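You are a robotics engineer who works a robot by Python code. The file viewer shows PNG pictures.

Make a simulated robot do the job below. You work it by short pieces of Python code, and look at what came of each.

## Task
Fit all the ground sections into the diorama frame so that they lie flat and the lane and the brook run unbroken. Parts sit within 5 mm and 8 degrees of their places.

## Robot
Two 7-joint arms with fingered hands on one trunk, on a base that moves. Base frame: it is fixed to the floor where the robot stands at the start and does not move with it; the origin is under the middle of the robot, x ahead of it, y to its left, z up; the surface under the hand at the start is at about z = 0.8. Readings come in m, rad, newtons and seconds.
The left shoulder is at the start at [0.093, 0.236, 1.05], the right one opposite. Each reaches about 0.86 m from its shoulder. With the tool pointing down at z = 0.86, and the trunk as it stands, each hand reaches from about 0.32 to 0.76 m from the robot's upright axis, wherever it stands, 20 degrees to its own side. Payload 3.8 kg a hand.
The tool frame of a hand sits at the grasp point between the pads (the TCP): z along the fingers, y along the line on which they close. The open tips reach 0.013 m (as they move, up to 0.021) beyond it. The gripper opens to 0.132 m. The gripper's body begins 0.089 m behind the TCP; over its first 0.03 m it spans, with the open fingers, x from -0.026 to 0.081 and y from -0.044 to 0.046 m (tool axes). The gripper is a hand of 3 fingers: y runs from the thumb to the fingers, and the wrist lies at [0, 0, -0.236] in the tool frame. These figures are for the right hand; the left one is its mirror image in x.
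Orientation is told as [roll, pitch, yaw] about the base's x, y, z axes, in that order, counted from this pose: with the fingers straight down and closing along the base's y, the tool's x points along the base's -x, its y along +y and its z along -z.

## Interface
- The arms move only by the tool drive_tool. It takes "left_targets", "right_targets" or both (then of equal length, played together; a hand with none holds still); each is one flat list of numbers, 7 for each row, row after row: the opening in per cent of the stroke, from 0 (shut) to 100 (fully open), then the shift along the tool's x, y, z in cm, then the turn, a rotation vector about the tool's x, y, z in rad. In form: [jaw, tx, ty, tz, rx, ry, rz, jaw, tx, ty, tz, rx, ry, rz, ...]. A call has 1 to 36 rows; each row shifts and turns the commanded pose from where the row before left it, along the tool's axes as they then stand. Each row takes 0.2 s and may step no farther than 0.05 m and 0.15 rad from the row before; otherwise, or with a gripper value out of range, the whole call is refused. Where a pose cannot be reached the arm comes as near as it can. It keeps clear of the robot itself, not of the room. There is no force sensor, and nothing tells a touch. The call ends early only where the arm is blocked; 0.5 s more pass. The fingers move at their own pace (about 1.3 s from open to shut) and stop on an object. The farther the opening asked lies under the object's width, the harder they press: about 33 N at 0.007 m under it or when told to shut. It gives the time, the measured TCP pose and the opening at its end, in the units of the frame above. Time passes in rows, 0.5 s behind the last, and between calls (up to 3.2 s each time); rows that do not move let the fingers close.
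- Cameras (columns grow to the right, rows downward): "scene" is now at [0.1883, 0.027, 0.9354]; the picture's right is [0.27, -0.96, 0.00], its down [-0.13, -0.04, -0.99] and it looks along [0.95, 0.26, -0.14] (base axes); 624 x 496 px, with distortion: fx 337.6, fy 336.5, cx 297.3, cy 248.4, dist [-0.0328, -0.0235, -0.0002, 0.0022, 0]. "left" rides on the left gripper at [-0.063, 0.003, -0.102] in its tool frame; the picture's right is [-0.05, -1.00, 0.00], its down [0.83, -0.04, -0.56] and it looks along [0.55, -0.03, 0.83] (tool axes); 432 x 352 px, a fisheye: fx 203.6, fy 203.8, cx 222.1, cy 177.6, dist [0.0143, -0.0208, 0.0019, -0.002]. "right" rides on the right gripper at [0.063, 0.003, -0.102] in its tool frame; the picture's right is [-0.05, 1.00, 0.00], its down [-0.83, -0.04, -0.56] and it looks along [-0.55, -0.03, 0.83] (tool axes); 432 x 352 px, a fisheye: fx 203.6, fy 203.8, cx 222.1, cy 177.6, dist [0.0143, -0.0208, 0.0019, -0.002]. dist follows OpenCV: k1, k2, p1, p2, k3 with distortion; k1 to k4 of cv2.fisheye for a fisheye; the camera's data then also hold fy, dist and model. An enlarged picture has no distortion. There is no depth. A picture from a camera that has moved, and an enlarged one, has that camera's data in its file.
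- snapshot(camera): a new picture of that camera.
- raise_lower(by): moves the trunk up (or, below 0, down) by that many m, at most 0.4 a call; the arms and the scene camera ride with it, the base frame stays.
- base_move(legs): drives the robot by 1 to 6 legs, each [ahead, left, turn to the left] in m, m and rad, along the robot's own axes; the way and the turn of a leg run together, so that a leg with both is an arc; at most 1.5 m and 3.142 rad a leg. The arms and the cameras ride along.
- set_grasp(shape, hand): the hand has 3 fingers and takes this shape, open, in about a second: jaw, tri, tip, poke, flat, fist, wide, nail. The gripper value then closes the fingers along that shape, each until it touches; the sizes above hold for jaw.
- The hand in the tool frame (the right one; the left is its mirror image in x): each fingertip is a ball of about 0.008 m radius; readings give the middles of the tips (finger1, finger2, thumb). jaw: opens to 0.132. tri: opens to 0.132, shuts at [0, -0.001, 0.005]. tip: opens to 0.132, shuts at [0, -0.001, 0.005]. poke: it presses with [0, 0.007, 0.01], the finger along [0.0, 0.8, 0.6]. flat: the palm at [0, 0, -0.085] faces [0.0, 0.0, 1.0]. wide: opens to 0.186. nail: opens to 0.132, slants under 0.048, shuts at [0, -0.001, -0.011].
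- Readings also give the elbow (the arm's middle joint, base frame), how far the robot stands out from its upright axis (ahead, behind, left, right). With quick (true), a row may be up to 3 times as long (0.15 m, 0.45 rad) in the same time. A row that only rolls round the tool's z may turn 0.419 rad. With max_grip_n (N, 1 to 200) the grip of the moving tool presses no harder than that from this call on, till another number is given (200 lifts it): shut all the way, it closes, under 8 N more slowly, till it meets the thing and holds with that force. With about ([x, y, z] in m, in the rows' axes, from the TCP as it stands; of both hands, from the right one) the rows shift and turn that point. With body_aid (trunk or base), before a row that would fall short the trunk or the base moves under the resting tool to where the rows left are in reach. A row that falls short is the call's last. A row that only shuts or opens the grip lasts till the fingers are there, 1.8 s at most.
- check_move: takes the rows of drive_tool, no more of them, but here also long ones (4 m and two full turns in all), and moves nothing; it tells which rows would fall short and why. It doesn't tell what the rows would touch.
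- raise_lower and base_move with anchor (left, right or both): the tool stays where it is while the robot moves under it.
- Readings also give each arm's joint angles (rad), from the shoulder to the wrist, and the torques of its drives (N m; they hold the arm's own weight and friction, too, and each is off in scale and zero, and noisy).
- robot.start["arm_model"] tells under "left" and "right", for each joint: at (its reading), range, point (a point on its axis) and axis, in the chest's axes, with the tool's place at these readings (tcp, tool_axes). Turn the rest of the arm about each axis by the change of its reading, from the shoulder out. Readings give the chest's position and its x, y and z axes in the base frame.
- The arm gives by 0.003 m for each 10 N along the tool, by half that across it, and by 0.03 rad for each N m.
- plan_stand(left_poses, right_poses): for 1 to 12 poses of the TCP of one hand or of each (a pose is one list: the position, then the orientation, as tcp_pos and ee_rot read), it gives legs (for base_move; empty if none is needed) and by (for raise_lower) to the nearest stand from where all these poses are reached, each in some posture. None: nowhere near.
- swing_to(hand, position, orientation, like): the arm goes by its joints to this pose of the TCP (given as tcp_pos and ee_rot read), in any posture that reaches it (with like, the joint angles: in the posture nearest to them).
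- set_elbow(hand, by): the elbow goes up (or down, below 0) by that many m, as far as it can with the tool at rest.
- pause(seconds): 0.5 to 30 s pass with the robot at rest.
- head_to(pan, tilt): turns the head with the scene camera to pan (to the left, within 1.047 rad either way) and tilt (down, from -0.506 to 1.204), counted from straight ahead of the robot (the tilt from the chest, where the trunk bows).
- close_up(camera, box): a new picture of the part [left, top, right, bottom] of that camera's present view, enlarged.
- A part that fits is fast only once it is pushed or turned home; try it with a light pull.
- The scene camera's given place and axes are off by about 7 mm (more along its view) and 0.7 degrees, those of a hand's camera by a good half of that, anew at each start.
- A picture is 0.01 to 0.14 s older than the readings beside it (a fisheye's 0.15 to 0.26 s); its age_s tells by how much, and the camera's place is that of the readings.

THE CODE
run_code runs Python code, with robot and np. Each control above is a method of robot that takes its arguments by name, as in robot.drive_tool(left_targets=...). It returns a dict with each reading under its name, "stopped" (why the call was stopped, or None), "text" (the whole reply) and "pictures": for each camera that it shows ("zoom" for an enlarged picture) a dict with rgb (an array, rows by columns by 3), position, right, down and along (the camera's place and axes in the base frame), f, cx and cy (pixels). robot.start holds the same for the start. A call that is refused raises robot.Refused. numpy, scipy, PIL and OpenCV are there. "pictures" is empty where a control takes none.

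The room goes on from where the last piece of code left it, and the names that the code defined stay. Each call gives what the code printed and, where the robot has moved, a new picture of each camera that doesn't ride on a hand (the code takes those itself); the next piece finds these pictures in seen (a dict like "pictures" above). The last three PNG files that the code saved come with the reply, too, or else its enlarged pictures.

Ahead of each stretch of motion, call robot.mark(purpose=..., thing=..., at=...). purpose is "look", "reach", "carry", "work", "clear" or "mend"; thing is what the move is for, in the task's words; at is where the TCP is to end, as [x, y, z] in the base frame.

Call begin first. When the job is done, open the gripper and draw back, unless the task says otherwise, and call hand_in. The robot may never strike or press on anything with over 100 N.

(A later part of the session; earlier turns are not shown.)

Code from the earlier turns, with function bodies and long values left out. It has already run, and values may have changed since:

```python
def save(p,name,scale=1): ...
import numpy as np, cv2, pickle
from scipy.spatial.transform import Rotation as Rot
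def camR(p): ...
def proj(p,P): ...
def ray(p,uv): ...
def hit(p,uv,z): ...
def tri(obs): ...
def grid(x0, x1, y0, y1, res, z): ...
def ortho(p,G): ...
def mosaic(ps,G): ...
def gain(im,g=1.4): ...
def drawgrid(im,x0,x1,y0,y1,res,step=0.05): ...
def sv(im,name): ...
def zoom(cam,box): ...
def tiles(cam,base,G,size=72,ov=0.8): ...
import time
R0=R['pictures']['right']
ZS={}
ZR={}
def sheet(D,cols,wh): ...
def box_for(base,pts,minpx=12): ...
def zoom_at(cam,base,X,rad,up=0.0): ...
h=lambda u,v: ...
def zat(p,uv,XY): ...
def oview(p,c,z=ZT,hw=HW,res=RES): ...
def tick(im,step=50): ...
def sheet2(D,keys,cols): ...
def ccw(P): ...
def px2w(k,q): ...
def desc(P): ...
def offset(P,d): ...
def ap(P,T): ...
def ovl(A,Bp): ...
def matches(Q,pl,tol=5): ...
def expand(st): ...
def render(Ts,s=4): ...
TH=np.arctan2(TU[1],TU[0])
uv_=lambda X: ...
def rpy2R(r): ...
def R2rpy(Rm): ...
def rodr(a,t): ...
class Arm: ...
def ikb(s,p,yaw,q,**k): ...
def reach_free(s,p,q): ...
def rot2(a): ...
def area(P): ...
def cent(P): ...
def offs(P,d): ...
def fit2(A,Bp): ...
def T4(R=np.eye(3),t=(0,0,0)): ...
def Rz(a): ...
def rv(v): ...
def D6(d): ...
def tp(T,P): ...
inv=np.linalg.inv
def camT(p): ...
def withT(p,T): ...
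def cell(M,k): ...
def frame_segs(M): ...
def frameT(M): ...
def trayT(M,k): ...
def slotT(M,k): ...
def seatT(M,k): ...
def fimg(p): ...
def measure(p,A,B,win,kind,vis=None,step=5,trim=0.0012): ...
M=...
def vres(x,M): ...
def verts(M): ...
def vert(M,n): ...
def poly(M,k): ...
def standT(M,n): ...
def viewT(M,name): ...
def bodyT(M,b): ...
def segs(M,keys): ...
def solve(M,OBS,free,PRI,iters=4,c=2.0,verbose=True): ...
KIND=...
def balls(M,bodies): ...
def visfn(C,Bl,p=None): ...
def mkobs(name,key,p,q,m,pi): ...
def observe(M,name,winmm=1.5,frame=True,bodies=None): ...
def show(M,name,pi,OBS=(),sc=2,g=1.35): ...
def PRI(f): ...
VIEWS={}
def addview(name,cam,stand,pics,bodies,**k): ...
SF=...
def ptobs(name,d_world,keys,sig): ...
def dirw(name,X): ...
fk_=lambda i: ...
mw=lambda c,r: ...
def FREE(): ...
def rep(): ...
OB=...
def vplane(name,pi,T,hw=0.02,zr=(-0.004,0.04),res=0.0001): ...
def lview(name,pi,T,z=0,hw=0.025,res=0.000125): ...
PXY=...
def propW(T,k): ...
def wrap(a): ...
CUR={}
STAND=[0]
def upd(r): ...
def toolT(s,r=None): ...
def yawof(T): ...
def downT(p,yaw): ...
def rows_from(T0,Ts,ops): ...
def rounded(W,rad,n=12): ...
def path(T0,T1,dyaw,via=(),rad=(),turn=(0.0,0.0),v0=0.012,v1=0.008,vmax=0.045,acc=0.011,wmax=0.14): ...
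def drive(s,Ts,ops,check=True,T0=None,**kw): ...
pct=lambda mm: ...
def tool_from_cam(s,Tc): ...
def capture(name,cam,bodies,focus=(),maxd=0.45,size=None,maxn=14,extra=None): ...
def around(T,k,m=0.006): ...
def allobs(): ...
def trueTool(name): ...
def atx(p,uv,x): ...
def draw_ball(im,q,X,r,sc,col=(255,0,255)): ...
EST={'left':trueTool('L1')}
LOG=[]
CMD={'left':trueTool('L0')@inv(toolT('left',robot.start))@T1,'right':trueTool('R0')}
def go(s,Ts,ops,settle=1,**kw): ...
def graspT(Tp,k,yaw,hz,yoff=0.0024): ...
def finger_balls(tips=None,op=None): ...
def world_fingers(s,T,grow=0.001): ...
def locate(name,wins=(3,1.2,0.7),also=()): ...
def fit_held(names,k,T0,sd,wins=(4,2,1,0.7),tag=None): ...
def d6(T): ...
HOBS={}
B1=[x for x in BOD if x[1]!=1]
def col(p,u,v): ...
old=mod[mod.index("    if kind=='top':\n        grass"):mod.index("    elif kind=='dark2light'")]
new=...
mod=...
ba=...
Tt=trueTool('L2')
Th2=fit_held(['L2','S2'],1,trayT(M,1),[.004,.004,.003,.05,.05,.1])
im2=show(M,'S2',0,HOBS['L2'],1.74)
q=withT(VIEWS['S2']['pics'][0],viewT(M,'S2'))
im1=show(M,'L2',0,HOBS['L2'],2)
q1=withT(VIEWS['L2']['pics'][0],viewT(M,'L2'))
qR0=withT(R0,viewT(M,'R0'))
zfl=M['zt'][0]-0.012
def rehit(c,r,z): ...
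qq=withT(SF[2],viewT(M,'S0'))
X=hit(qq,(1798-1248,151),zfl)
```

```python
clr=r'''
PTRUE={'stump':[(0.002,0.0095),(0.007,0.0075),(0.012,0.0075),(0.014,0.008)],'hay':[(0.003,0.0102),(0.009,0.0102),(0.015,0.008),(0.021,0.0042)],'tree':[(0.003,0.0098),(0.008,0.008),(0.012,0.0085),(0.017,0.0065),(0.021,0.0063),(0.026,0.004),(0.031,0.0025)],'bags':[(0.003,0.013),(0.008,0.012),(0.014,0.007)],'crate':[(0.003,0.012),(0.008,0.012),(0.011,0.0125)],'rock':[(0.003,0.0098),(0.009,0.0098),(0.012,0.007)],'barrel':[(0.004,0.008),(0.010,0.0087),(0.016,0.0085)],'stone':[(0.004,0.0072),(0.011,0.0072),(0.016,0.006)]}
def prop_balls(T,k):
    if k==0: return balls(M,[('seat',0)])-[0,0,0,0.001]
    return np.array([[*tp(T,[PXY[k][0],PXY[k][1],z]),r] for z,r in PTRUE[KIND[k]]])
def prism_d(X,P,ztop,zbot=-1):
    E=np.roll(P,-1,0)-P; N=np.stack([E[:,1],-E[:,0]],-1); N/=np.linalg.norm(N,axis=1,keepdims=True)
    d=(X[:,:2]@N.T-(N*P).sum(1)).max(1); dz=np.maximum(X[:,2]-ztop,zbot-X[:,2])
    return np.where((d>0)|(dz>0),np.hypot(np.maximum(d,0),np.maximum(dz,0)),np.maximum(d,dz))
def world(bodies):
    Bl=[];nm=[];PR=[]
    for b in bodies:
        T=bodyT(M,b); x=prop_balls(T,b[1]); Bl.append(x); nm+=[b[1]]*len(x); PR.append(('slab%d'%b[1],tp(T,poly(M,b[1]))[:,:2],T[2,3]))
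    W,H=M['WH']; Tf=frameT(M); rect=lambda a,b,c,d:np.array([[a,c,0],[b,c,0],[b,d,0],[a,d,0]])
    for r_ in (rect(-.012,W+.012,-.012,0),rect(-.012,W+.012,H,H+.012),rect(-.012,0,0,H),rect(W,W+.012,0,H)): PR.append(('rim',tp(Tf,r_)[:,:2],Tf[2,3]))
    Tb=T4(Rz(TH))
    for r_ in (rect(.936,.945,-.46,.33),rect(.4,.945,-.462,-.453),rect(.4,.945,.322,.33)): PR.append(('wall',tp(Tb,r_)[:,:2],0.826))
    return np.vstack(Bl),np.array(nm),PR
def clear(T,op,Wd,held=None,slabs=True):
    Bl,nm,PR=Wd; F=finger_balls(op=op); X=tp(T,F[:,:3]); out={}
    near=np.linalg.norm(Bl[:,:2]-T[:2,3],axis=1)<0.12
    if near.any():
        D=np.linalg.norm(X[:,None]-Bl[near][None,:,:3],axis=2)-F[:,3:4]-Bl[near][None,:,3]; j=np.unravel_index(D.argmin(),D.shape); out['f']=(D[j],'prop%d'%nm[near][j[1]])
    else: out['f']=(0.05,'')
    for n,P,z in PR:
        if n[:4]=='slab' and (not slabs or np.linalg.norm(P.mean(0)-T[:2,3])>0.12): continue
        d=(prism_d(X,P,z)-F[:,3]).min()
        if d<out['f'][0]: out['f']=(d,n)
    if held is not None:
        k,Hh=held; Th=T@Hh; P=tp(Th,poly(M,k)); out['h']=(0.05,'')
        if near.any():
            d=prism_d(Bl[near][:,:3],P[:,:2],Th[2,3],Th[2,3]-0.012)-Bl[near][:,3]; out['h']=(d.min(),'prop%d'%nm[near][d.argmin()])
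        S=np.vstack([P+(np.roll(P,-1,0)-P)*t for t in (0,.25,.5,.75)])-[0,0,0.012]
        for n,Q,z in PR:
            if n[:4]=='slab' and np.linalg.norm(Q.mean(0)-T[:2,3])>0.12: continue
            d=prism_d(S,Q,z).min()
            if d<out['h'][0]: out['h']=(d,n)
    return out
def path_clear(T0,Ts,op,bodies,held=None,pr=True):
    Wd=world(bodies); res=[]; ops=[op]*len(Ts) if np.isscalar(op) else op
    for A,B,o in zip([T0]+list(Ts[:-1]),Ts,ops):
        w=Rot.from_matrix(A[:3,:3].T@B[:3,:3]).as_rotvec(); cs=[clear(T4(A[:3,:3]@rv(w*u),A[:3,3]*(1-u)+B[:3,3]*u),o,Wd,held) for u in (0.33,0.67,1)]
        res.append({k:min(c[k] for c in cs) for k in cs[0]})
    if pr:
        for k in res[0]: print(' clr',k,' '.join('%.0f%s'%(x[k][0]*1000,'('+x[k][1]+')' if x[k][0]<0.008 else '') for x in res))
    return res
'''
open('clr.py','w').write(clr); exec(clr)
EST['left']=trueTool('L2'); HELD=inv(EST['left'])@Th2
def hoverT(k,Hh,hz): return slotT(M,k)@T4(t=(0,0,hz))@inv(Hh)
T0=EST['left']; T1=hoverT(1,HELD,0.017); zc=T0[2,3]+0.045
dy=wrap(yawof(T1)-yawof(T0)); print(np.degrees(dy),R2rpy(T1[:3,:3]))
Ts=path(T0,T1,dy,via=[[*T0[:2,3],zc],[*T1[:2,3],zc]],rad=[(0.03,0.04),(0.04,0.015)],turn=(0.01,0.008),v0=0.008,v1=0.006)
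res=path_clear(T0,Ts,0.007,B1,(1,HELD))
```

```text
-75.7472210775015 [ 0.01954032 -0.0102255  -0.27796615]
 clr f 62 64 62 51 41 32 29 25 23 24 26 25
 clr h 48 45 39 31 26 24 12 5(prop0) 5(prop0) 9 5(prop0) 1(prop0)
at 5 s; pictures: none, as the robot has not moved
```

```python
zc=T0[2,3]+0.058
Ts=path(T0,T1,dy,via=[[*T0[:2,3],zc],[*T1[:2,3],zc]],rad=[(0.04,0.04),(0.04,0.022)],turn=(0.01,0.015),v0=0.008,v1=0.006)
res=path_clear(T0,Ts,0.007,B1,(1,HELD))
robot.mark(purpose='carry',thing='ground section with tree stump (next to the ruin)',at=[float(x) for x in T1[:3,3]])
r=go('left',Ts,0)
def look_held(name,s,k,bodies,Hh,scene=True):
    Tt=toolT(s); Tt=standT(M,STAND[0])@Tt
    capture(name,s,bodies,focus=[around(Tt@Hh,k,0.008)],extra=world_fingers(s,Tt))
    v=VIEWS[name]; P=tp(Tt@Hh,poly(M,k)); c=P.mean(0)
    fill=np.array([[*(c+(p_-c)*t_-[0,0,0.006]),0.008] for p_ in np.vstack([P,(P+np.roll(P,-1,0))/2]) for t_ in (0.4,0.87)])
    fx=v['extra']; v['extra']=np.vstack([fx,fill]); locate(name,wins=(2,1,0.7)); Tt=trueTool(name); v['extra']=world_fingers(s,Tt); names=[name]
    print('true-cmd',((Tt[:3,3]-CMD[s][:3,3])*1000).round(2),'true-est',(d6(inv(EST[s])@Tt)*1000).round(2)); LOG.append((name,s,CMD[s].copy(),Tt.copy(),toolT(s)))
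    EST[s]=Tt
    Th=fit_held(names,k,Tt@Hh,[.002,.002,.001,.03,.03,.06])
    if scene:
        n2='S'+name; capture(n2,'scene',bodies,focus=[around(Th,k,0.008)],maxd=0.7,maxn=6,extra=np.vstack([v['extra'],fill])); locate(n2,wins=(2,1,0.7)); VIEWS[n2]['extra']=v['extra']
        Th=fit_held([name,n2],k,Tt@Hh,[.002,.002,.001,.03,.03,.06])
    print('held vs slot',(d6(inv(slotT(M,k))@Th)*1000).round(2),' slip',(d6(inv(Hh)@inv(Tt)@Th)*1000).round(1))
    ims=[show(M,name,0,HOBS[name]+OB[name],2)]
    if scene: ims.append(show(M,n2,0,HOBS[name]+OB[n2],1.74)[:864])
    sv(np.hstack(ims),'a.png')
    return inv(Tt)@Th
H2=look_held('L3','left',1,B1,HELD)
save(VIEWS['L3']['base'],'b.png',2)
```

```text
clr f 62 65 69 63 53 45 40 37 33 32 32 29 25
 clr h 48 47 47 42 40 34 23 14 10 14 14 5(prop0) 1(prop0)
left rows 14 t 8.4 err mm [ 1.3  1.8 -0.1] mrad [-2.  4.  5.] open 6.4 q [1.53, 1.51, -0.86, 1.92, -1.5, 1.65, -1.03]
L3 n 18 med 0.75 out 0 dv [-0.4  0.1  0.3 -3.2 -1.2 -0.3] sd [0.21 0.07 0.04 0.26 0.94 0.34]
true-cmd [ 1.14 -0.14 -0.93] true-est [ 0.1   1.9   1.16  2.35  2.87 -4.07]
held 1 [('L3', 0, 12, 0.4), ('L3', 1, 40, 0.3), ('L3', 2, 17, 0.2), ('L3', 3, 24, 0.2), ('L3', 5, 5, 0.6)]
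  d [  0.46   0.04   1.06   5.41 -13.35  -4.78] sd [0.1  0.06 0.36 8.59 9.9  2.16]
SL3 n 88 med 0.47 out 0 dv [-0.1 -0.   0.   0.2  0.3 -0.1] sd [0.1  0.04 0.05 0.08 0.18 0.06]
held 1 [('L3', 0, 12, 0.6), ('L3', 1, 40, 0.8), ('L3', 2, 17, 0.5), ('L3', 3, 24, 0.5), ('L3', 5, 7, 5.8), ('SL3', 0, 71, 0.2), ('SL3', 1, 24, 2.8), ('SL3', 2, 9, 1.8), ('SL3', 3, 8, 0.4), ('SL3', 5, 25, 4.2)]
  d [  0.47  -0.05   0.63  -7.11 -28.4   -2.07] sd [0.03 0.03 0.04 2.11 3.01 1.93]
held vs slot [ -0.7    1.42  16.5  -10.59 -27.43   2.08]  slip [  0.5  -0.    0.6  -7.1 -28.4  -2.1]
at 8 s; pictures: scene, a.png, b.png
```

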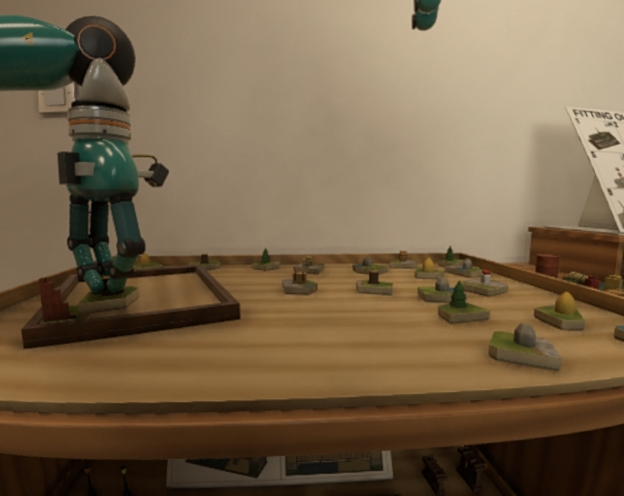

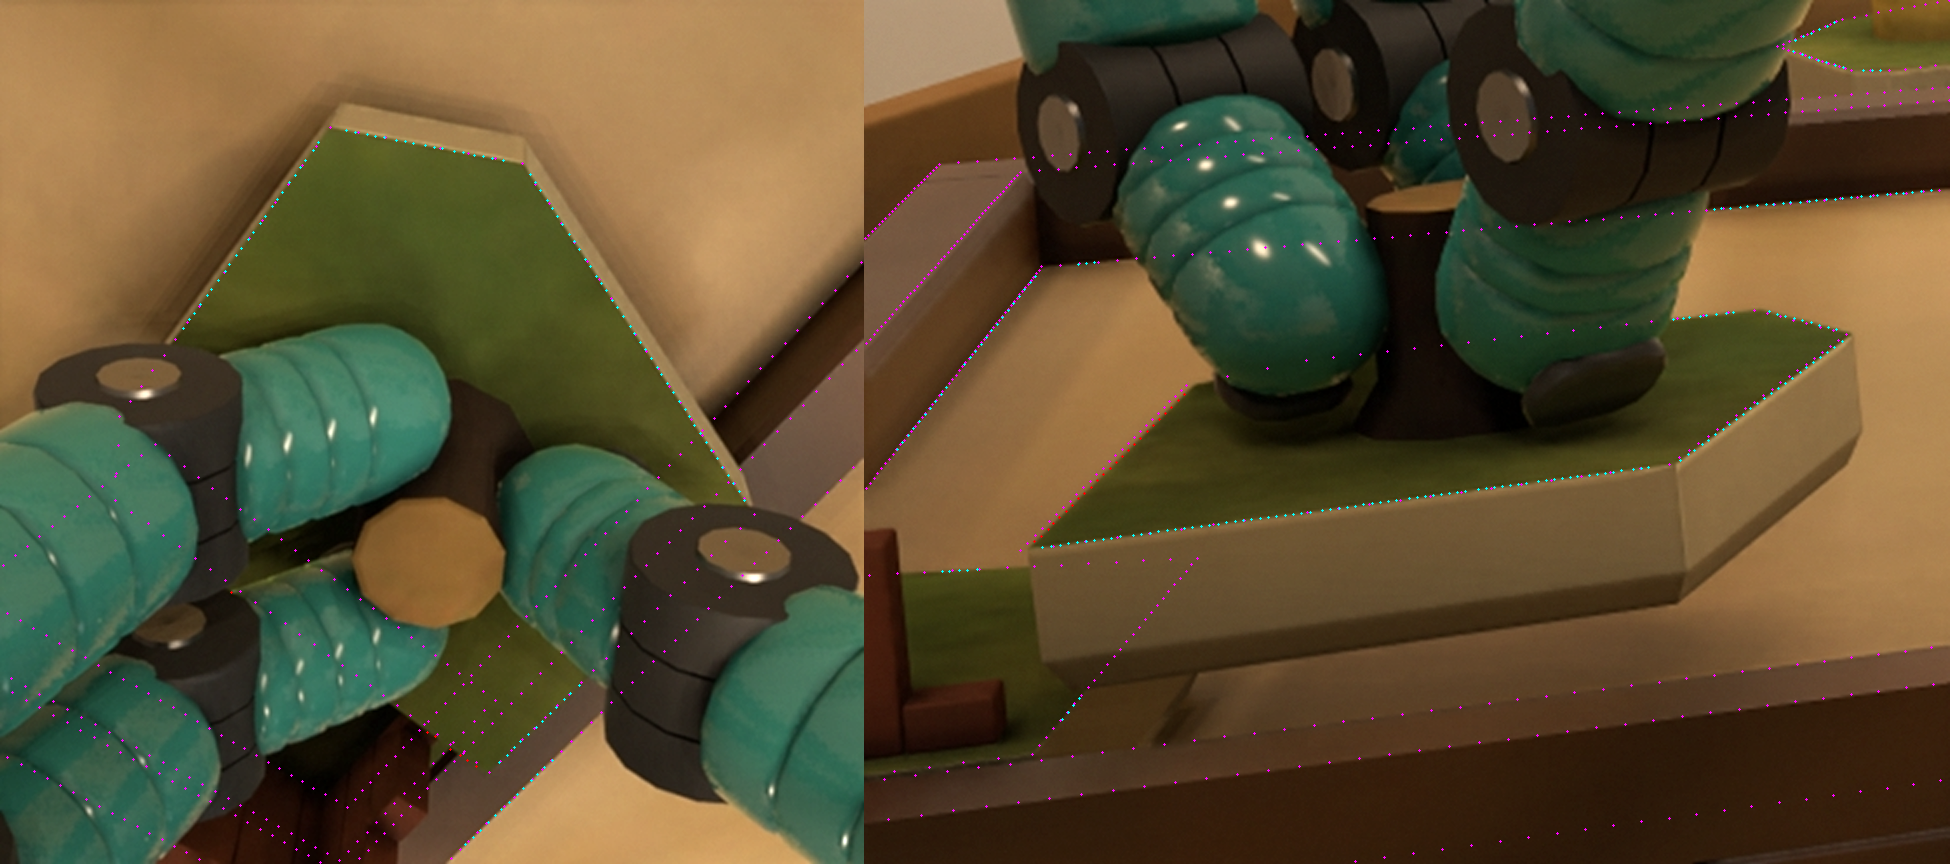

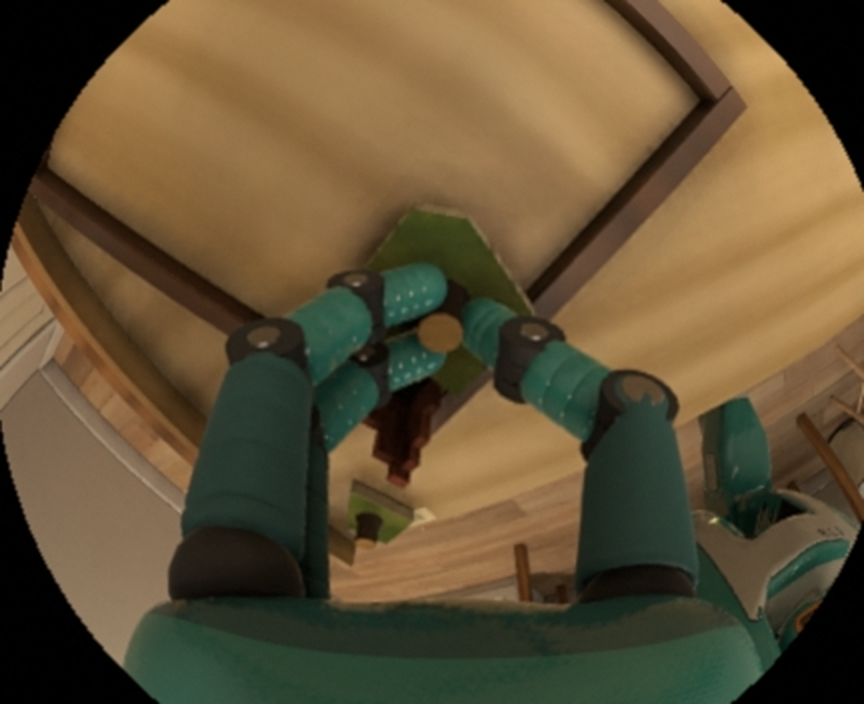

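```python
def allobs(): return [o for n in OB for o in OB[n]]+[o for n in HOBS for o in HOBS[n]]
def FREE(): return ['seeds','WH','gap','rim','bev','thick','zt','zf','frame']+[f for f in M if f[:2] in('p_','s_','s2','mt','dv','h_') and f!='p_0' or (f[:3]=='st_' and f!='st_0')]
t=time.time(); SD=solve(M,allobs(),FREE(),PRI,iters=2); rep(); print(time.time()-t)
for n in HOBS: print(n,[(o['view'],o['key'][1],round(float(o['r'].mean()),1)) for o in HOBS[n]])
EST['left']=trueTool('L3'); Th=bodyT(M,('held',1,'L3')); HELD=inv(EST['left'])@Th; print((d6(inv(slotT(M,1))@Th)*1000).round(2))
def slot_pose(k,dx,dy,dz): return slotT(M,k)@T4(t=(dx,dy,dz))@inv(HELD)
Ts=[slot_pose(1,0.0004,0.0005,z_) for z_ in (0.0145,0.012,0.009,0.006,0.003,0.001)]
robot.mark(purpose='carry',thing='ground section with tree stump (next to the ruin)',at=[float(x) for x in Ts[-1][:3,3]])
r=go('left',Ts,0)
H2=look_held('L4','left',1,B1,HELD)
```

```text
obs 642 med 0.38 out 2
WH [191.94 252.66] +- [0.4  0.53]
gap [0.88] +- [0.04]
rim [-0.09 11.78  0.07] +- [0.07 0.05 0.07]
thick [12.09] +- [0.05]
zt [814.68] +- [0.87]
zf [822.73] +- [0.87]
frame [ 420.25  353.6  -865.25] +- [0.69 0.65 2.88]
mt_left [-2.11  0.7  -2.68 -3.56 -3.64 -0.75] +- [0.63 0.74 0.9  1.03 1.84 2.5 ]
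mt_right [-2.31 -0.84  4.82  2.82 -1.6  -2.16] +- [1.05 1.13 1.32 1.87 2.32 2.78]
mt_scene [2.03 0.49 0.59 4.78 5.93 1.96] +- [1.16 0.92 1.06 1.   2.97 1.07]
bev [1.69 2.7  0.06] +- [0.22 0.24 0.06]
1.3055593967437744
L2 [('L2', 0, 0.3), ('L2', 1, 0.6), ('L2', 2, 0.1), ('L2', 3, 0.3), ('L2', 5, 0.8), ('S2', 0, 0.2), ('S2', 1, -0.0), ('S2', 3, 0.3), ('S2', 4, -0.0), ('S2', 5, 0.4)]
L3 [('L3', 0, 0.2), ('L3', 1, -0.3), ('L3', 2, -0.3), ('L3', 3, 0.2), ('L3', 5, 3.7), ('SL3', 0, -0.4), ('SL3', 1, 1.1), ('SL3', 2, 0.7), ('SL3', 3, -0.2), ('SL3', 5, -1.9)]
[ -0.49   1.33  16.5  -11.14 -28.61   0.25]
left rows 7 t 10.0 err mm [-0.4 -0.7 -0.4] mrad [ 2. -5.  1.] open 6.4 q [1.52, 1.48, -0.88, 1.94, -1.54, 1.65, -1.0]
L4 n 19 med 0.53 out 0 dv [-0.7 -0.4  0.3 -1.1 -1.   0.2] sd [0.19 0.06 0.03 0.2  0.87 0.28]
true-cmd [ 0.17 -0.44 -1.46] true-est [ 1.   -0.31  0.65 -0.95 -2.27 -0.94]
held 1 [('L4', 1, 39, 0.1), ('L4', 2, 17, 0.2), ('L4', 3, 24, 0.1)]
  d [-0.03  0.09  0.09  3.99  1.2  -0.85] sd [ 0.16  0.08  0.84 20.95 23.04  4.07]
SL4 n 85 med 0.44 out 1 dv [-0.   0.  -0.1  0.2  0.2 -0. ] sd [0.11 0.04 0.05 0.08 0.19 0.06]
held 1 [('L4', 0, 8, 1.7), ('L4', 1, 39, 1.0), ('L4', 2, 17, 0.2), ('L4', 3, 20, 0.5), ('SL4', 0, 71, 0.3), ('SL4', 1, 25, 1.4), ('SL4', 2, 10, 1.4), ('SL4', 3, 7, 0.6)]
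  d [0.01 0.06 0.24 2.55 6.83 1.25] sd [0.04 0.04 0.05 2.33 3.72 2.28]
held vs slot [-0.25 -0.2   0.59  4.62  5.44  2.09]  slip [0.  0.1 0.2 2.5 6.8 1.2]
at 10 s; pictures: scene, a.png
```

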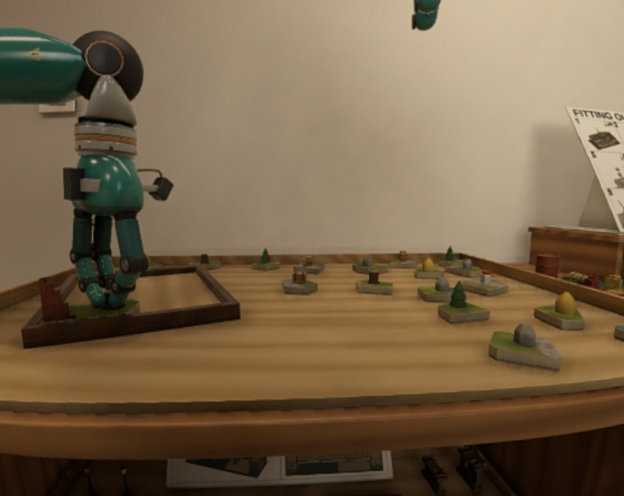

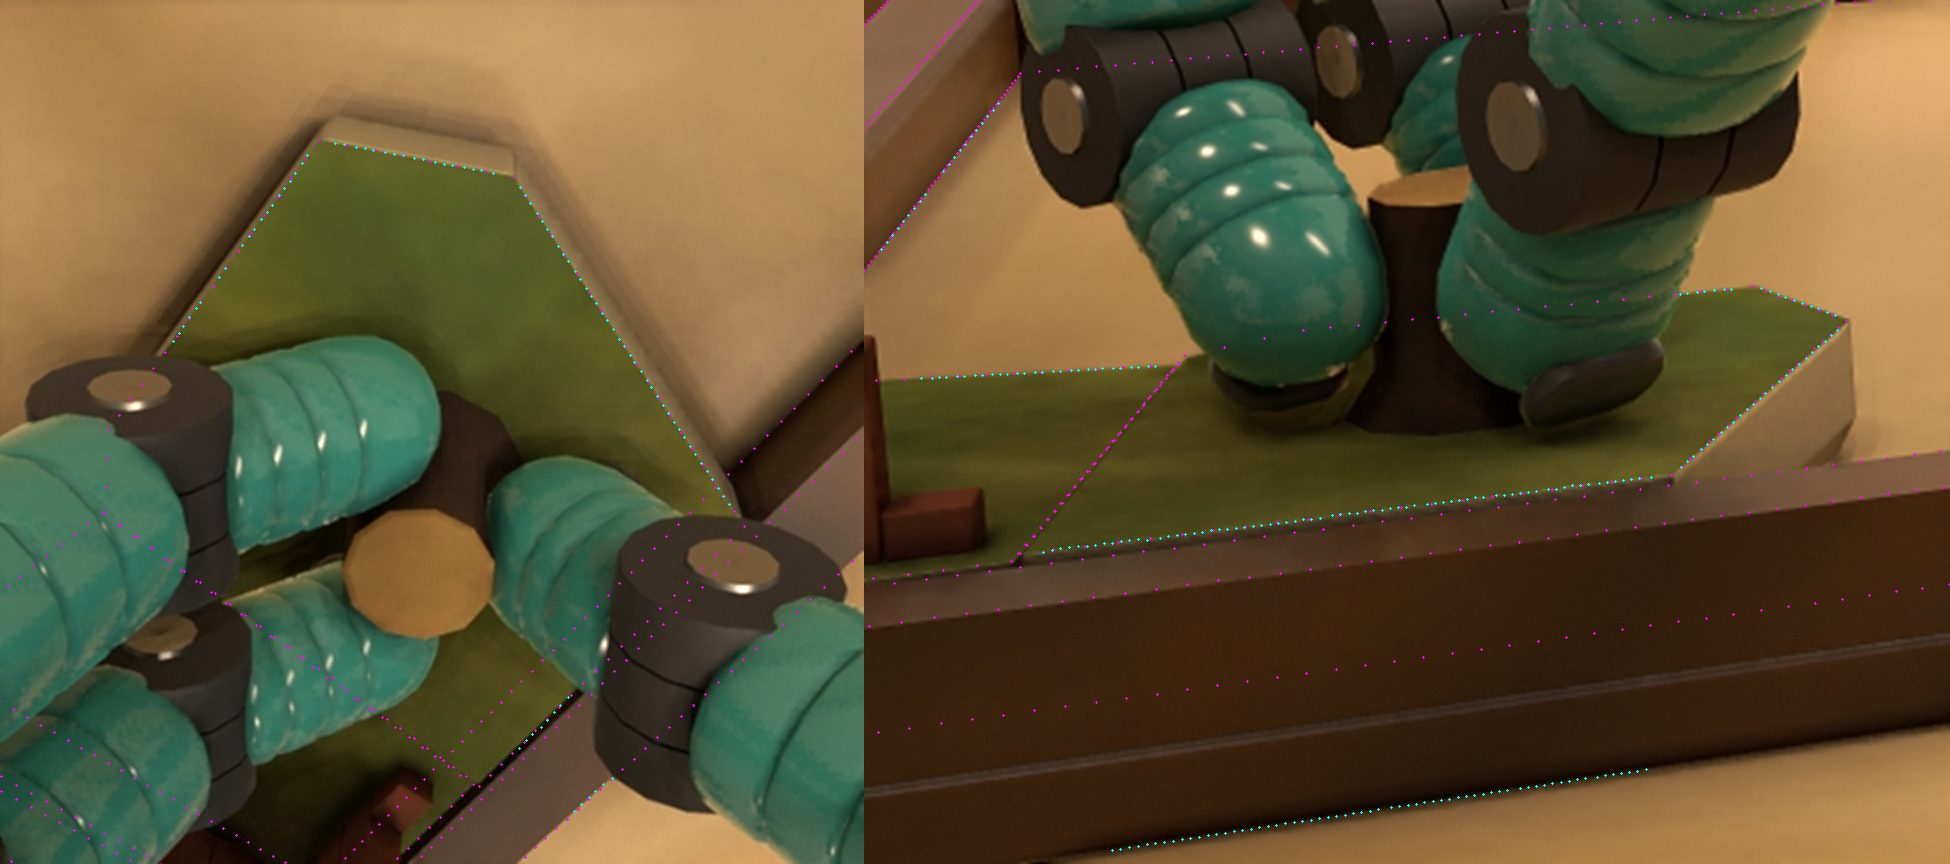

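```python
def release(s,k,down,op=24,up=0.045,thing=''):
    T0=EST[s]; Td=T4(t=(0,0,-down))@T0; Tu=T4(t=(0,0,up))@Td
    Ts=path(Td,Tu,0,v0=0.005,v1=0.012,acc=0.009)
    robot.mark(purpose='clear',thing=thing,at=[float(x) for x in Tu[:3,3]])
    pre=[Td] if down>0 else []
    return go(s,pre+[Td]+Ts,[0]*len(pre)+[pct(op)]*(len(Ts)+1))
NAME={k:'ground section with '+{'stump':'tree stump','hay':'haystack','tree':'fir tree','bags':'sandbags','crate':'crate','rock':'boulder','barrel':'barrel','stone':'milestone'}[KIND[k]] for k in range(1,20)}
STATE={0:('seat',0),**{k:('tray',k) for k in range(1,20)}}
def bodies(ex=None): return [b for k,b in STATE.items() if k!=ex]
def look_seated(name,s,k,scene=True,free=None):
    STATE[k]=STATE[k] if STATE[k][0]!='tray' else ('seat',k); M.setdefault('s_%d'%k,np.zeros(3))
    Tt=standT(M,STAND[0])@toolT(s)
    capture(name,s,bodies(),focus=[around(bodyT(M,STATE[k]),k,0.008)],extra=world_fingers(s,Tt)); names=[name]
    if scene: capture('S'+name,'scene',bodies(),focus=[around(bodyT(M,STATE[k]),k,0.008)],maxd=0.7,maxn=6,extra=world_fingers(s,Tt)); names.append('S'+name)
    pk=lambda b:'s_%d'%b[1] if b[0]=='seat' else 's2_%d_%d'%b[1:]
    fr=[pk(STATE[j]) for j in (free or [k])]
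    for w in (2,1,0.6):
        for n in names: OB[n]=observe(M,n,w)
        O=[o for n in names for o in OB[n]]; sd=solve(M,O,['dv_'+n for n in names]+fr,PRI,iters=2,verbose=False)
    Tt=trueTool(name); print(name,len(OB[name]),'dv',(M['dv_'+name]*1000).round(1),'true-cmd',((Tt[:3,3]-CMD[s][:3,3])*1000).round(2),'true-est',(d6(inv(EST[s])@Tt)*1000).round(2)); LOG.append((name,s,CMD[s].copy(),Tt.copy(),toolT(s))); EST[s]=Tt
    for f in fr: print(f,(M[f]*1000).round(2),'sd',(sd[f]*1000).round(2))
    print('out',[(o['view'],o['key'],round(float(o['r'].mean()),1)) for o in O if abs(o['r']).max()>4])
    ims=[show(M,name,0,O,2)]
    if scene: ims.append(show(M,'S'+name,0,O,1.74)[:864])
    sv(np.hstack(ims),'a.png')
r=release('left',1,0.0005,thing=NAME[1])
look_seated('L5','left',1)
```

```text
left rows 7 t 12.6 err mm [-0.1  0.6  2.1] mrad [ 2. -2.  1.] open 24.3 q [1.6, 1.49, -0.84, 1.91, -1.48, 1.75, -1.01]
L5 26 dv [-0.5 -0.4  0.5  0.3  0.2  0.2] true-cmd [ 0.1  -0.15 -0.7 ] true-est [ 0.08  0.33 -0.74 -0.04 -0.92  0.3 ]
s_1 [ 0.27 -0.18 -3.03] sd [0.04 0.04 1.91]
out [('L5', (('seat', 1), 3), 4.2)]
at 13 s; pictures: scene, a.png
```

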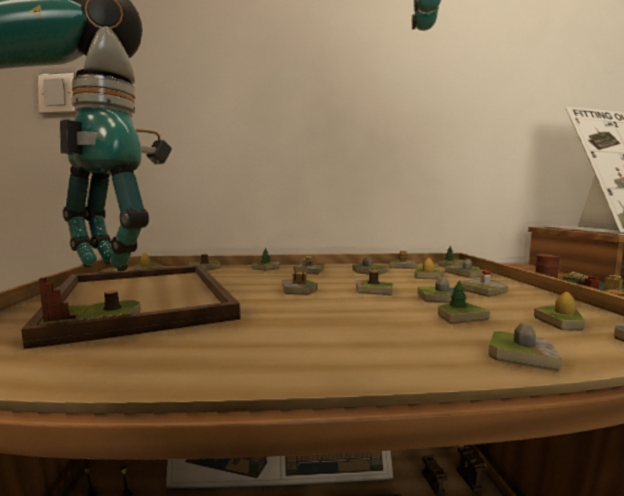

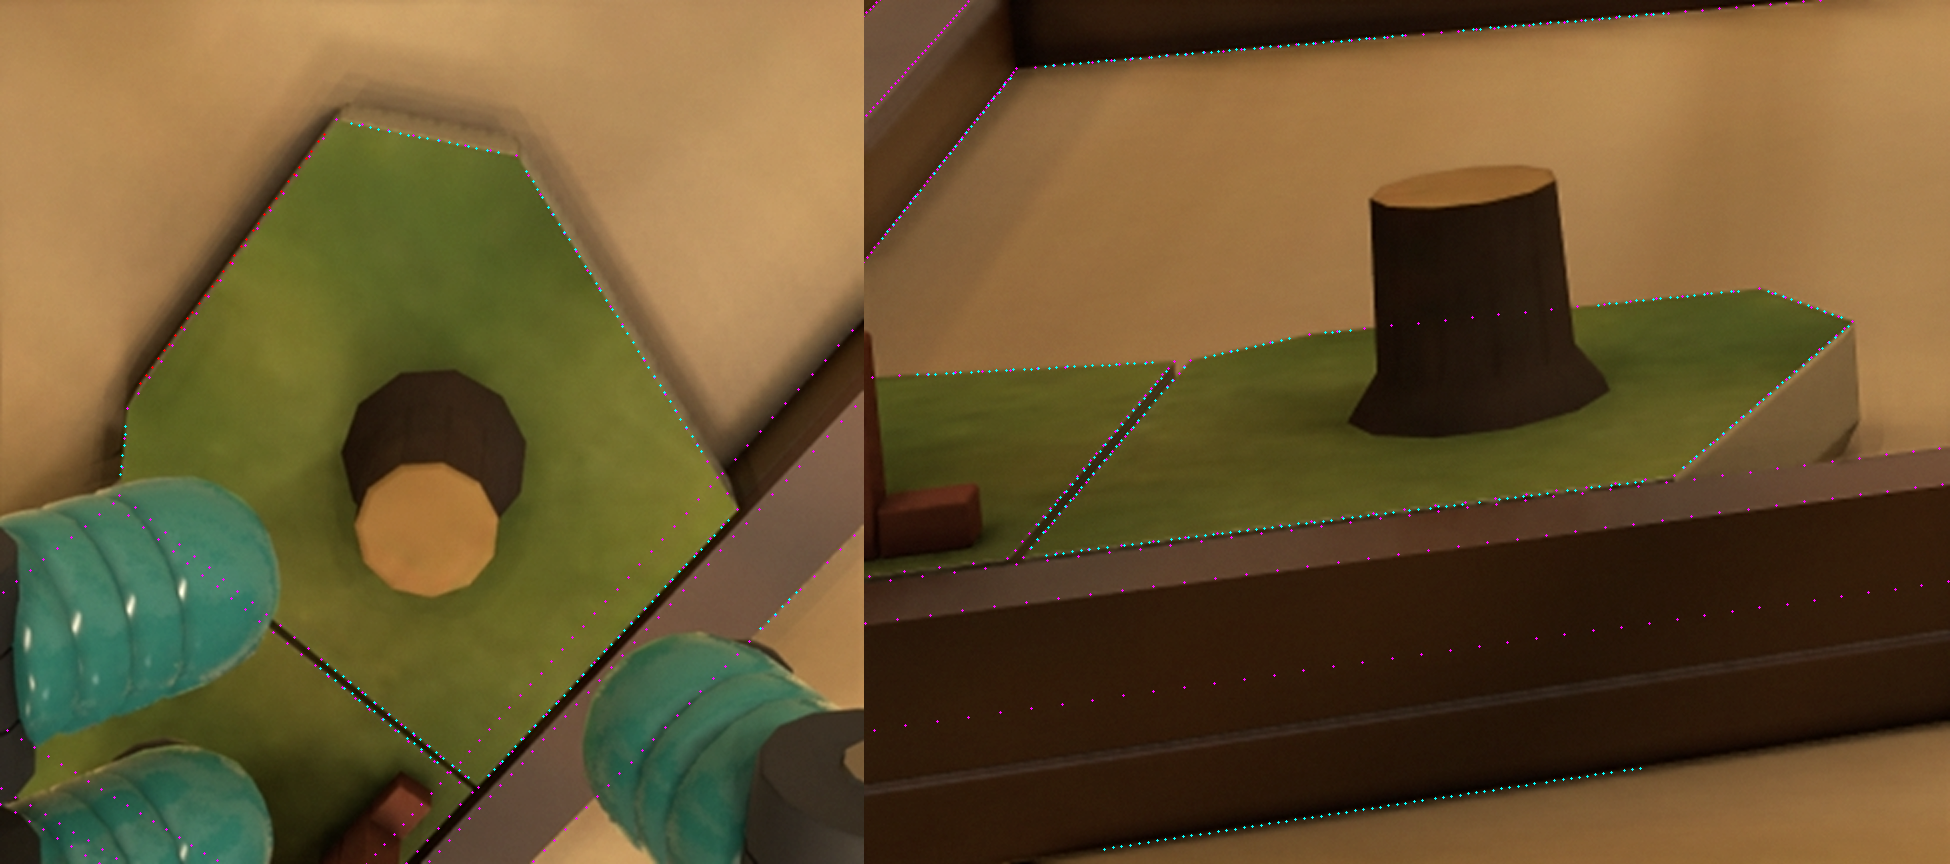

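```python
HZ={'stump':0.0215,'hay':0.0212,'tree':0.022,'bags':0.0212,'crate':0.0212,'rock':0.0208,'barrel':0.022,'stone':0.0212}
OPN={'stump':22,'hay':28,'tree':26,'bags':28,'crate':28,'rock':28,'barrel':24,'stone':20}
def yaw_clear(k,Tp,bod,yaws,op=None):
    Wd=world(bod); op=(op or OPN[KIND[k]])/1000
    Wd=(Wd[0],Wd[1],[p for p in Wd[2] if p[0]=='wall' or (p[0]=='rim' and Tp[2,3]<0.82)])
    return np.array([clear(graspT(Tp,k,y,HZ[KIND[k]]),op,Wd)['f'][0] for y in yaws])
YW=np.radians(np.arange(-180,180,10))
print('all seated; world yaw'); print('        '+''.join('%4d'%round(np.degrees(y)) for y in YW))
for k in range(2,20):
    c=yaw_clear(k,slotT(M,k),[('seat',j) for j in range(20) if j!=k],YW); print('%2d %-5s'%(k,KIND[k][:5])+''.join('%4d'%round(min(x,0.03)*1000) for x in c))
print('on the tray')
for k in range(2,20):
    c=yaw_clear(k,trayT(M,k),bodies(k),YW); print('%2d %-5s'%(k,KIND[k][:5])+''.join('%4d'%round(min(x,0.03)*1000) for x in c))
```

```text
all seated; world yaw
        -180-170-160-150-140-130-120-110-100 -90 -80 -70 -60 -50 -40 -30 -20 -10   0  10  20  30  40  50  60  70  80  90 100 110 120 130 140 150 160 170
 2 stump  -4  -1   1   2   3   6   4   2   3   4   2   1   0  -2  -3  -2   0   3   5   9  12  11   9   8   5   3   1  -1  -3  -6  -9  -6  -2  -5  -9  -7
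 3 hay     7   8  12  16  14  13  14  16  13   8   4   1   0   2   3   0   0   3   4   1   1   3   7  11   8   7   8  11  11   9   9   7   6   8   9   7
 4 stump   7  10   7   4   1  -2  -3  -3  -1   2   4   7  10   8   8   9   6   3   1   0  -2  -5  -8  -7  -3  -4  -8  -8  -5  -2   0   2   4   2   2   3
 5 tree    3   3   6   5   3   3   6  10   9   6   4   1   0   2   4   1   0   2   3   0  -2  -1   3   0  -2  -1   3   5   3   3   6   5   3   3   6   5
 6 bags    8   6   6   9   8   6   7  10  12   9   6   5   5   7  10  13  17  14  11   6   3   2   4   6   3   2   1  -2  -2   1   0  -2  -1   1   6  10
 7 crate   7   4   4   6   1  -4  -7  -5   0   1   1   4   3   1   1   4   6   8   5   2  -1  -7 -11  -8  -3  -7 -11  -8  -3   2   5   7   9   6   6   8
 8 rock    2   1   1   0   2   4   1   0   2   6  10  11   8   7   9  10   8   7   7  10  12   9   7   6   7  10  13   8   4   3   4   6   2   1   1   4
 9 barre   9   6   4   4   6   6   4   4   4   1   0   2   5   1   0   2   5   3   0  -1   0   4   0  -1   0   3   8  11  10   7   7   8  10  14  18  14
10 tree    7  10  11   9   9  10  13  15  11   7   4   1   1   2   4   7  11  11   6   3   2   4   6   3   2   4   0  -3  -4  -3   1  -3  -4  -3   1   4
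11 rock    5  11   7   5   6   8   7   4   0  -1   1   3   0  -1   1   5   9   7   3   0   0   2   2   0   0   2   7   8   4   0  -2   0   3   0  -2   1
12 hay     2  -3  -5  -4   1  -3  -5  -4   1  -1  -4  -6  -7  -5  -1  -4  -7  -6  -4  -1   2   2   0   1   5   9   7   6   7   3  -1  -4  -5  -4  -2   2
13 stone   5   2   2   4   6   3   2   3   7  11   8   6   5   6   8   9   8   4   2   3   6   5   3   2   5   6   2  -1  -1   1   3   0  -1   0   3   7
14 stump  18  17  13  10   9   9   7   3  -2  -6  -8  -5  -1  -5  -8  -6  -1   4   7   4   2   3   6   5   3   3   5   7   3  -1  -2  -1   3   7  12  15
15 rock   18  13   9   5   4   5   8  12  18  14  10   8   9  11  10   8   9  11   5   1  -1   0   4   0  -1   0   4  10  10   8   9  12  10   8   9  13
16 tree    2  -1  -3  -5  -6  -5  -2  -5  -6  -5  -3  -1   1   4   6   7   8  11  13  10   6   3   0  -3  -4  -3  -1   2   2   2   4   5   2   2   4   4
17 hay     3   0  -3  -5  -7  -6  -3  -4  -6  -7  -5  -3   1   3   6  10   9   7   7   6   6   4   0  -3  -5  -5  -3   1   3   5   3   2   4   1   1   3
18 rock    1   3   1   3   6   3   1   3   7   9   5   2   1  -1  -2   0   1   3   7   4   0  -2  -1   2   0  -2  -1   3  -1  -5  -7  -5  -1  -6  -7  -4
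19 tree    8   5   4   5   7   5   4   5   7  11   7   4   4   5   7   4   4   5   8   7   5   6   9   7   5   6   9  14  10   9   9  10  10   9   9  12
on the tray
 2 stump  12  11  11  11  12  14  16  19  22  24  22  19  16  13  10   8   7   6   6   7   7   7   6   7   7   9  11  14  18  20  22  24  21  18  15  13
 3 hay    30  30  27  23  19  15  12  10   9   9   9  10   9   9   9  11  13  16  20  24  28  30  30  27  23  20  18  17  16  16  16  17  19  21  24  28
 4 stump  18  15  13  11   8   6   5   4   4   4   5   5   4   4   4   4   5   7   9  11  13  16  18  15  12   9   8   6   5   5   6   6   8  10  13  16
 5 tree   28  25  23  19  15  12  10   8   8   7   8   8   8   7   8   9  10  13  16  20  23  26  27  23  20  17  15  13  13  12  13  14  16  18  21  24
 6 bags   30  30  30  30  30  30  30  30  30  30  30  30  30  30  30  30  30  30  30  30  30  30  30  30  30  30  30  30  30  30  30  30  30  30  30  30
 7 crate  30  30  30  30  30  30  30  30  30  30  30  30  30  30  30  30  30  30  30  30  30  30  30  30  30  30  30  30  30  30  30  30  30  30  30  30
 8 rock   30  30  30  30  30  30  30  30  30  30  30  30  30  30  30  30  30  30  30  30  30  30  30  30  30  30  30  30  30  30  30  30  30  30  30  30
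 9 barre  29  26  24  20  16  13  11   9   9   8   9  10   9   8   9  10  11  14  17  21  24  27  28  25  22  19  17  15  14  14  15  16  17  20  22  26
10 tree    6   6   6   6   6   6   6   7   7   7   7   8   7   7   7   8  10  10   8   8   7   8   9  10  13  15  14  13  12  12  12  11   8   7   6   6
11 rock    9   9  10   9   9  10  11  13  16  20  24  29  30  30  27  23  20  18  17  16  15  16  17  19  21  24  28  30  30  28  23  19  15  12  10   9
12 hay    30  30  30  30  30  30  30  30  30  30  30  30  30  30  30  30  30  30  30  30  30  30  30  30  30  30  30  30  30  30  30  30  30  30  30  30
13 stone  30  30  30  30  30  30  30  30  30  30  30  30  30  30  30  30  30  30  30  30  30  30  30  30  30  30  30  30  30  30  30  30  30  30  30  30
14 stump  30  30  30  30  30  30  30  30  30  30  30  30  30  30  30  30  30  30  30  30  30  30  30  30  30  30  30  30  30  30  30  30  30  30  30  30
15 rock   30  30  30  30  30  30  30  30  28  25  25  28  30  30  30  30  30  30  30  30  30  30  30  30  28  26  26  28  28  26  26  28  30  30  30  30
16 tree   30  30  30  30  30  30  29  27  27  29  29  27  27  29  30  30  30  30  30  30  30  30  30  30  30  30  30  30  30  30  30  30  30  30  30  30
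17 hay    30  30  30  30  30  30  30  30  30  30  30  30  30  30  30  30  30  30  30  30  30  30  30  30  30  30  30  30  30  30  30  30  30  30  30  30
18 rock   30  30  30  30  30  30  30  30  30  30  30  30  30  30  30  30  30  30  30  30  30  30  30  30  30  30  30  30  30  30  30  30  30  30  30  30
19 tree    6   6   7   6   6   6   7   8  11  14  18  20  23  24  20  17  14  12  11  10  10  10  11  13  15  18  21  25  22  19  17  13  10   8   7   6
at 13 s; pictures: none, as the robot has not moved
```

```python
def reach_path(s,k,yaw,dyaw=None,zc=None,op=None,end_up=0.0):
    T0=EST[s]; Tg=graspT(bodyT(M,STATE[k]),k,yaw,HZ[KIND[k]]+end_up); dy=wrap(yaw-yawof(T0)) if dyaw is None else dyaw
    zc=max(T0[2,3],0.885) if zc is None else zc; op=op or OPN[KIND[k]]+2
    d=np.linalg.norm(Tg[:2,3]-T0[:2,3]); via=[[*Tg[:2,3],zc]]; rad=[(min(0.06,d*0.5),max(0.005,zc-Tg[2,3]-0.022))]
    if zc>T0[2,3]+0.004: via=[[*(T0[:2,3]+(Tg[:2,3]-T0[:2,3])*0.15),zc]]+via; rad=[(0.03,0.03)]+rad
    Ts=path(T0,Tg,dy,via=via,rad=rad,turn=(0.0,0.025),v0=0.012,v1=0.005)
    path_clear(T0,Ts,op/1000,bodies(k)); return Ts,op
def grasp(s,k,Ts,op,force=10):
    robot.mark(purpose='reach',thing=NAME[k],at=[float(x) for x in Ts[-1][:3,3]])
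    return go(s,Ts+[Ts[-1]]*2,[pct(op)]*(len(Ts)+1)+[0],settle=0,max_grip_n=force)
def look_grasp(name,s,k,scene=True):
    Tt=standT(M,STAND[0])@toolT(s); Tp=bodyT(M,STATE[k]); bod=bodies(k)
    capture(name,s,bod,focus=[around(Tp,k,0.008)],extra=world_fingers(s,Tt),maxn=8); locate(name,wins=(2,1,0.7)); Tt=trueTool(name); names=[name]
    print('true-cmd',((Tt[:3,3]-CMD[s][:3,3])*1000).round(2),'true-est',(d6(inv(EST[s])@Tt)*1000).round(2)); LOG.append((name,s,CMD[s].copy(),Tt.copy(),toolT(s))); EST[s]=Tt
    if scene:
        capture('S'+name,'scene',bod,focus=[around(Tp,k,0.008)],maxd=0.9,maxn=6,extra=world_fingers(s,Tt)); locate('S'+name,wins=(2,1,0.7))
    Th=fit_held(names,k,Tp,[.004,.004,.0008,.025,.025,.1])
    if scene: Th=fit_held([name,'S'+name],k,Th,[.002,.002,.001,.025,.025,.05],wins=(1.5,1,0.7))
    Hh=inv(Tt)@Th; print('moved on the tray',(d6(inv(Tp)@Th)*1000).round(1),'prop in tool',(tp(Hh,[*PXY[k],0])*1000).round(1),'tilt in tool',(Hh[:2,2]*1000).round(0),'tips',CUR[s+'_fingertips'])
    ims=[show(M,name,0,HOBS[name]+OB[name],2)]
    if scene: ims.append(show(M,'S'+name,0,HOBS[name]+OB['S'+name],1.74)[:864])
    sv(np.hstack(ims),'a.png'); return Hh
SD=solve(M,allobs(),FREE(),PRI,iters=2); EST['left']=trueTool('L5')
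Ts,op=reach_path('left',2,np.radians(-71),zc=0.90)
```

```text
obs 872 med 0.37 out 4
 clr f 28 17 15 14 16 26 42 56 33 22 19
at 13 s; pictures: none, as the robot has not moved
```

```python
r=grasp('left',2,Ts,op)
HELD=look_grasp('L6','left',2,scene=False)
```

```text
left rows 13 t 16.6 err mm [ 1.5 -0.5  1.2] mrad [-1. -0.  0.] open 4.9 q [1.32, 2.2, -1.05, 2.34, -1.31, 1.13, -2.26]
L6 n 8 med 0.46 out 0 dv [ 0.9  0.8  1.2 -1.1  1.9  0.1] sd [0.19 0.29 0.27 1.62 1.22 1.45]
true-cmd [-1.43  0.13 -1.21] true-est [ 1.06 -1.3   0.21  3.15 -0.85 -0.35]
held 2 [('L6', 0, 3, 0.0), ('L6', 2, 26, 0.0), ('L6', 3, 25, 0.0)]
  d [ 0.43  1.   -0.05  1.39  0.9  17.53] sd [ 0.26  0.06  0.47 16.1  23.42  4.58]
moved on the tray [ 0.4  1.  -0.1  1.4  0.9 17.5] prop in tool [-0.9  2.6 21.3] tilt in tool [ 0. -2.] tips [[-0.012, 0.0126, 0.0051], [0.0125, 0.0083, 0.0054], [-0.0006, -0.0113, 0.0037]]
at 17 s; pictures: scene, a.png
```

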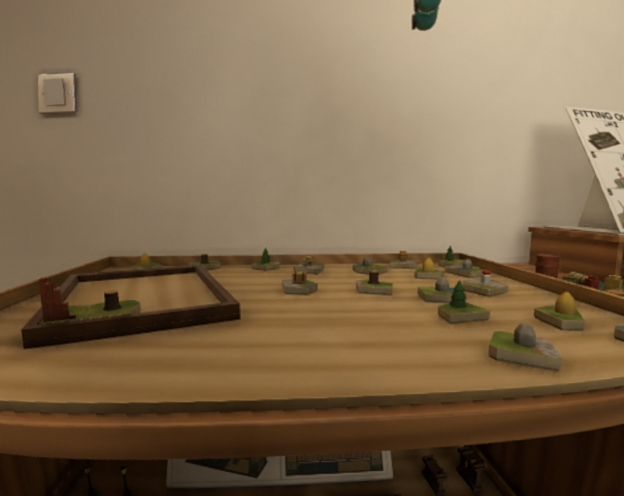

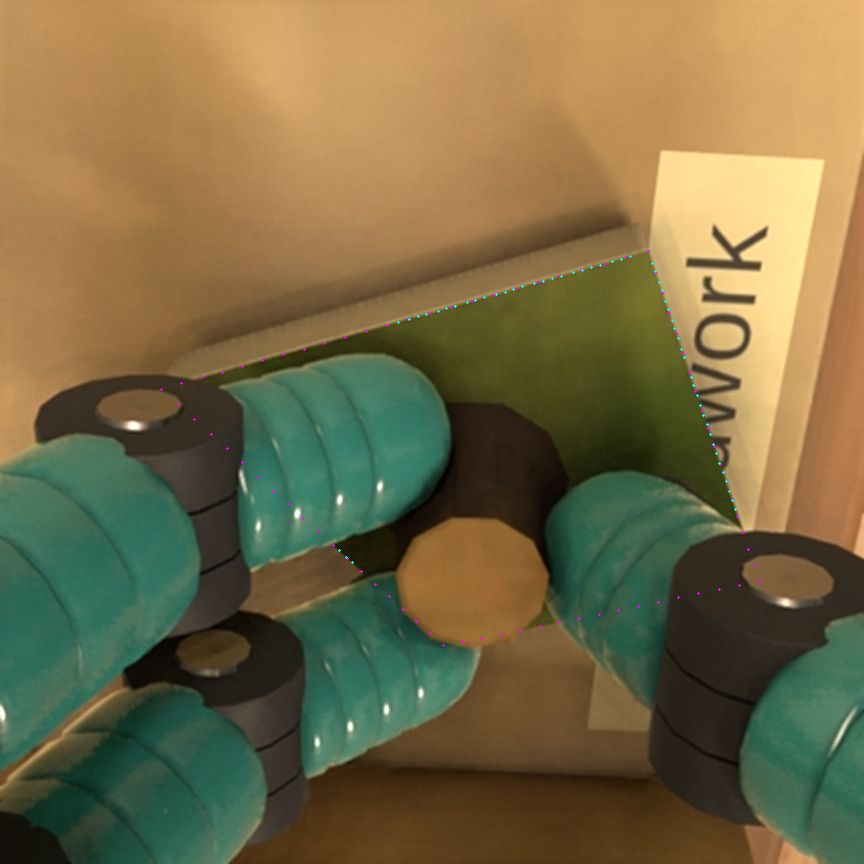

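```python
def carry_path(s,k,Hh,dyaw_hint,zc=0.905,hz=0.0165,r1=0.035,r2=0.025,t0=0.012,t1=0.015):
    T0=EST[s]; T1=hoverT(k,Hh,hz); dy=dyaw_hint+wrap(yawof(T1)-yawof(T0)-dyaw_hint); d=np.linalg.norm(T1[:2,3]-T0[:2,3])
    Ts=path(T0,T1,dy,via=[[*T0[:2,3],zc],[*T1[:2,3],zc]],rad=[(r1,min(0.05,d/2)),(min(0.05,d/2),r2)],turn=(t0,t1),v0=0.008,v1=0.005)
    print('turn %.0f rows %d'%(np.degrees(dy),len(Ts))); path_clear(T0,Ts,0.008,bodies(k),(k,Hh)); return Ts
def carry(s,k,Ts):
    robot.mark(purpose='carry',thing=NAME[k],at=[float(x) for x in Ts[-1][:3,3]]); return go(s,Ts,0)
Ts=carry_path('left',2,HELD,np.radians(183),zc=0.905)
print(robot.check_move(left_targets=rows_from(EST['left'],Ts,[0]*len(Ts)))['text'])
```

```text
turn 182 rows 26
 clr f 19 26 40 51 58 63 67 68 62 56 50 46 43 42 42 43 45 45 45 46 49 53 55 52 33 22
 clr h 20 20 25 35 42 48 47 36 35 37 37 31 22 14 14 20 26 30 31 31 41 47 44 35 15 5(rim)
every row is in reach
left fingertips at the last pose, as now bent (base frame): [[0.51, 0.42, 0.857], [0.522, 0.399, 0.857], [0.536, 0.417, 0.858]]
at 17 s; pictures: scene
```

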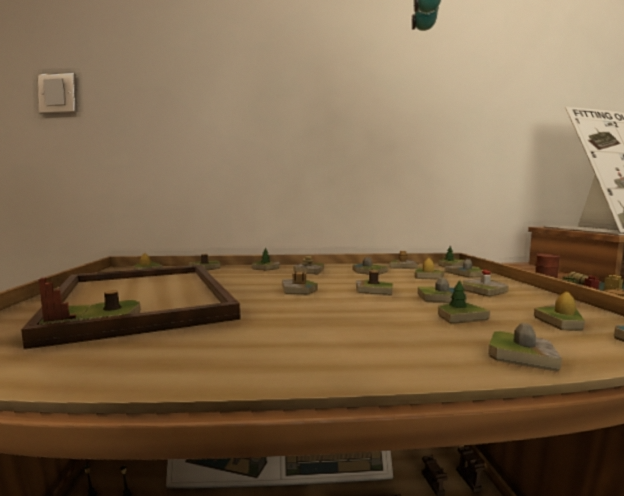

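```python
r=carry('left',2,Ts)
H2=look_held('L7','left',2,bodies(2),HELD)
```

```text
left rows 27 t 22.2 err mm [ 2.8 -0.9  0.7] mrad [ 4. -1. -0.] open 4.4 q [1.44, 1.52, -0.77, 1.62, -1.53, 1.67, 0.84]
L7 n 40 med 0.70 out 2 dv [ 2.8  0.4 -3.8 -2.1 -5.2 -2.2] sd [0.07 0.04 0.04 0.18 0.27 0.14]
true-cmd [0.84 2.1  2.34] true-est [-0.87 -2.79 -3.51 -0.87 -5.41  1.8 ]
held 2 [('L7', 0, 3, 0.2), ('L7', 2, 26, 1.0), ('L7', 3, 39, 0.6)]
  d [-0.42 -1.25  0.91 32.79 -9.37 -9.6 ] sd [ 0.3   0.05  0.55 17.28 27.36  5.1 ]
SL7 n 91 med 0.46 out 0 dv [-0.1 -0.1 -0.  -0.1  0.2 -0. ] sd [0.11 0.04 0.05 0.08 0.2  0.06]
held 2 [('L7', 0, 3, 6.7), ('L7', 2, 24, 1.4), ('L7', 3, 38, 2.2), ('SL7', 1, 13, 2.1), ('SL7', 2, 9, 0.7), ('SL7', 3, 9, 1.3)]
  d [  0.86  -1.16  -2.31   6.13 -49.49  -9.75] sd [0.06 0.05 0.08 6.78 6.52 4.34]
held vs slot [  0.82   1.78  17.73   7.   -44.09 -11.57]  slip [  0.9  -1.2  -2.3   6.1 -49.5  -9.7]
at 22 s; pictures: scene, a.png
```

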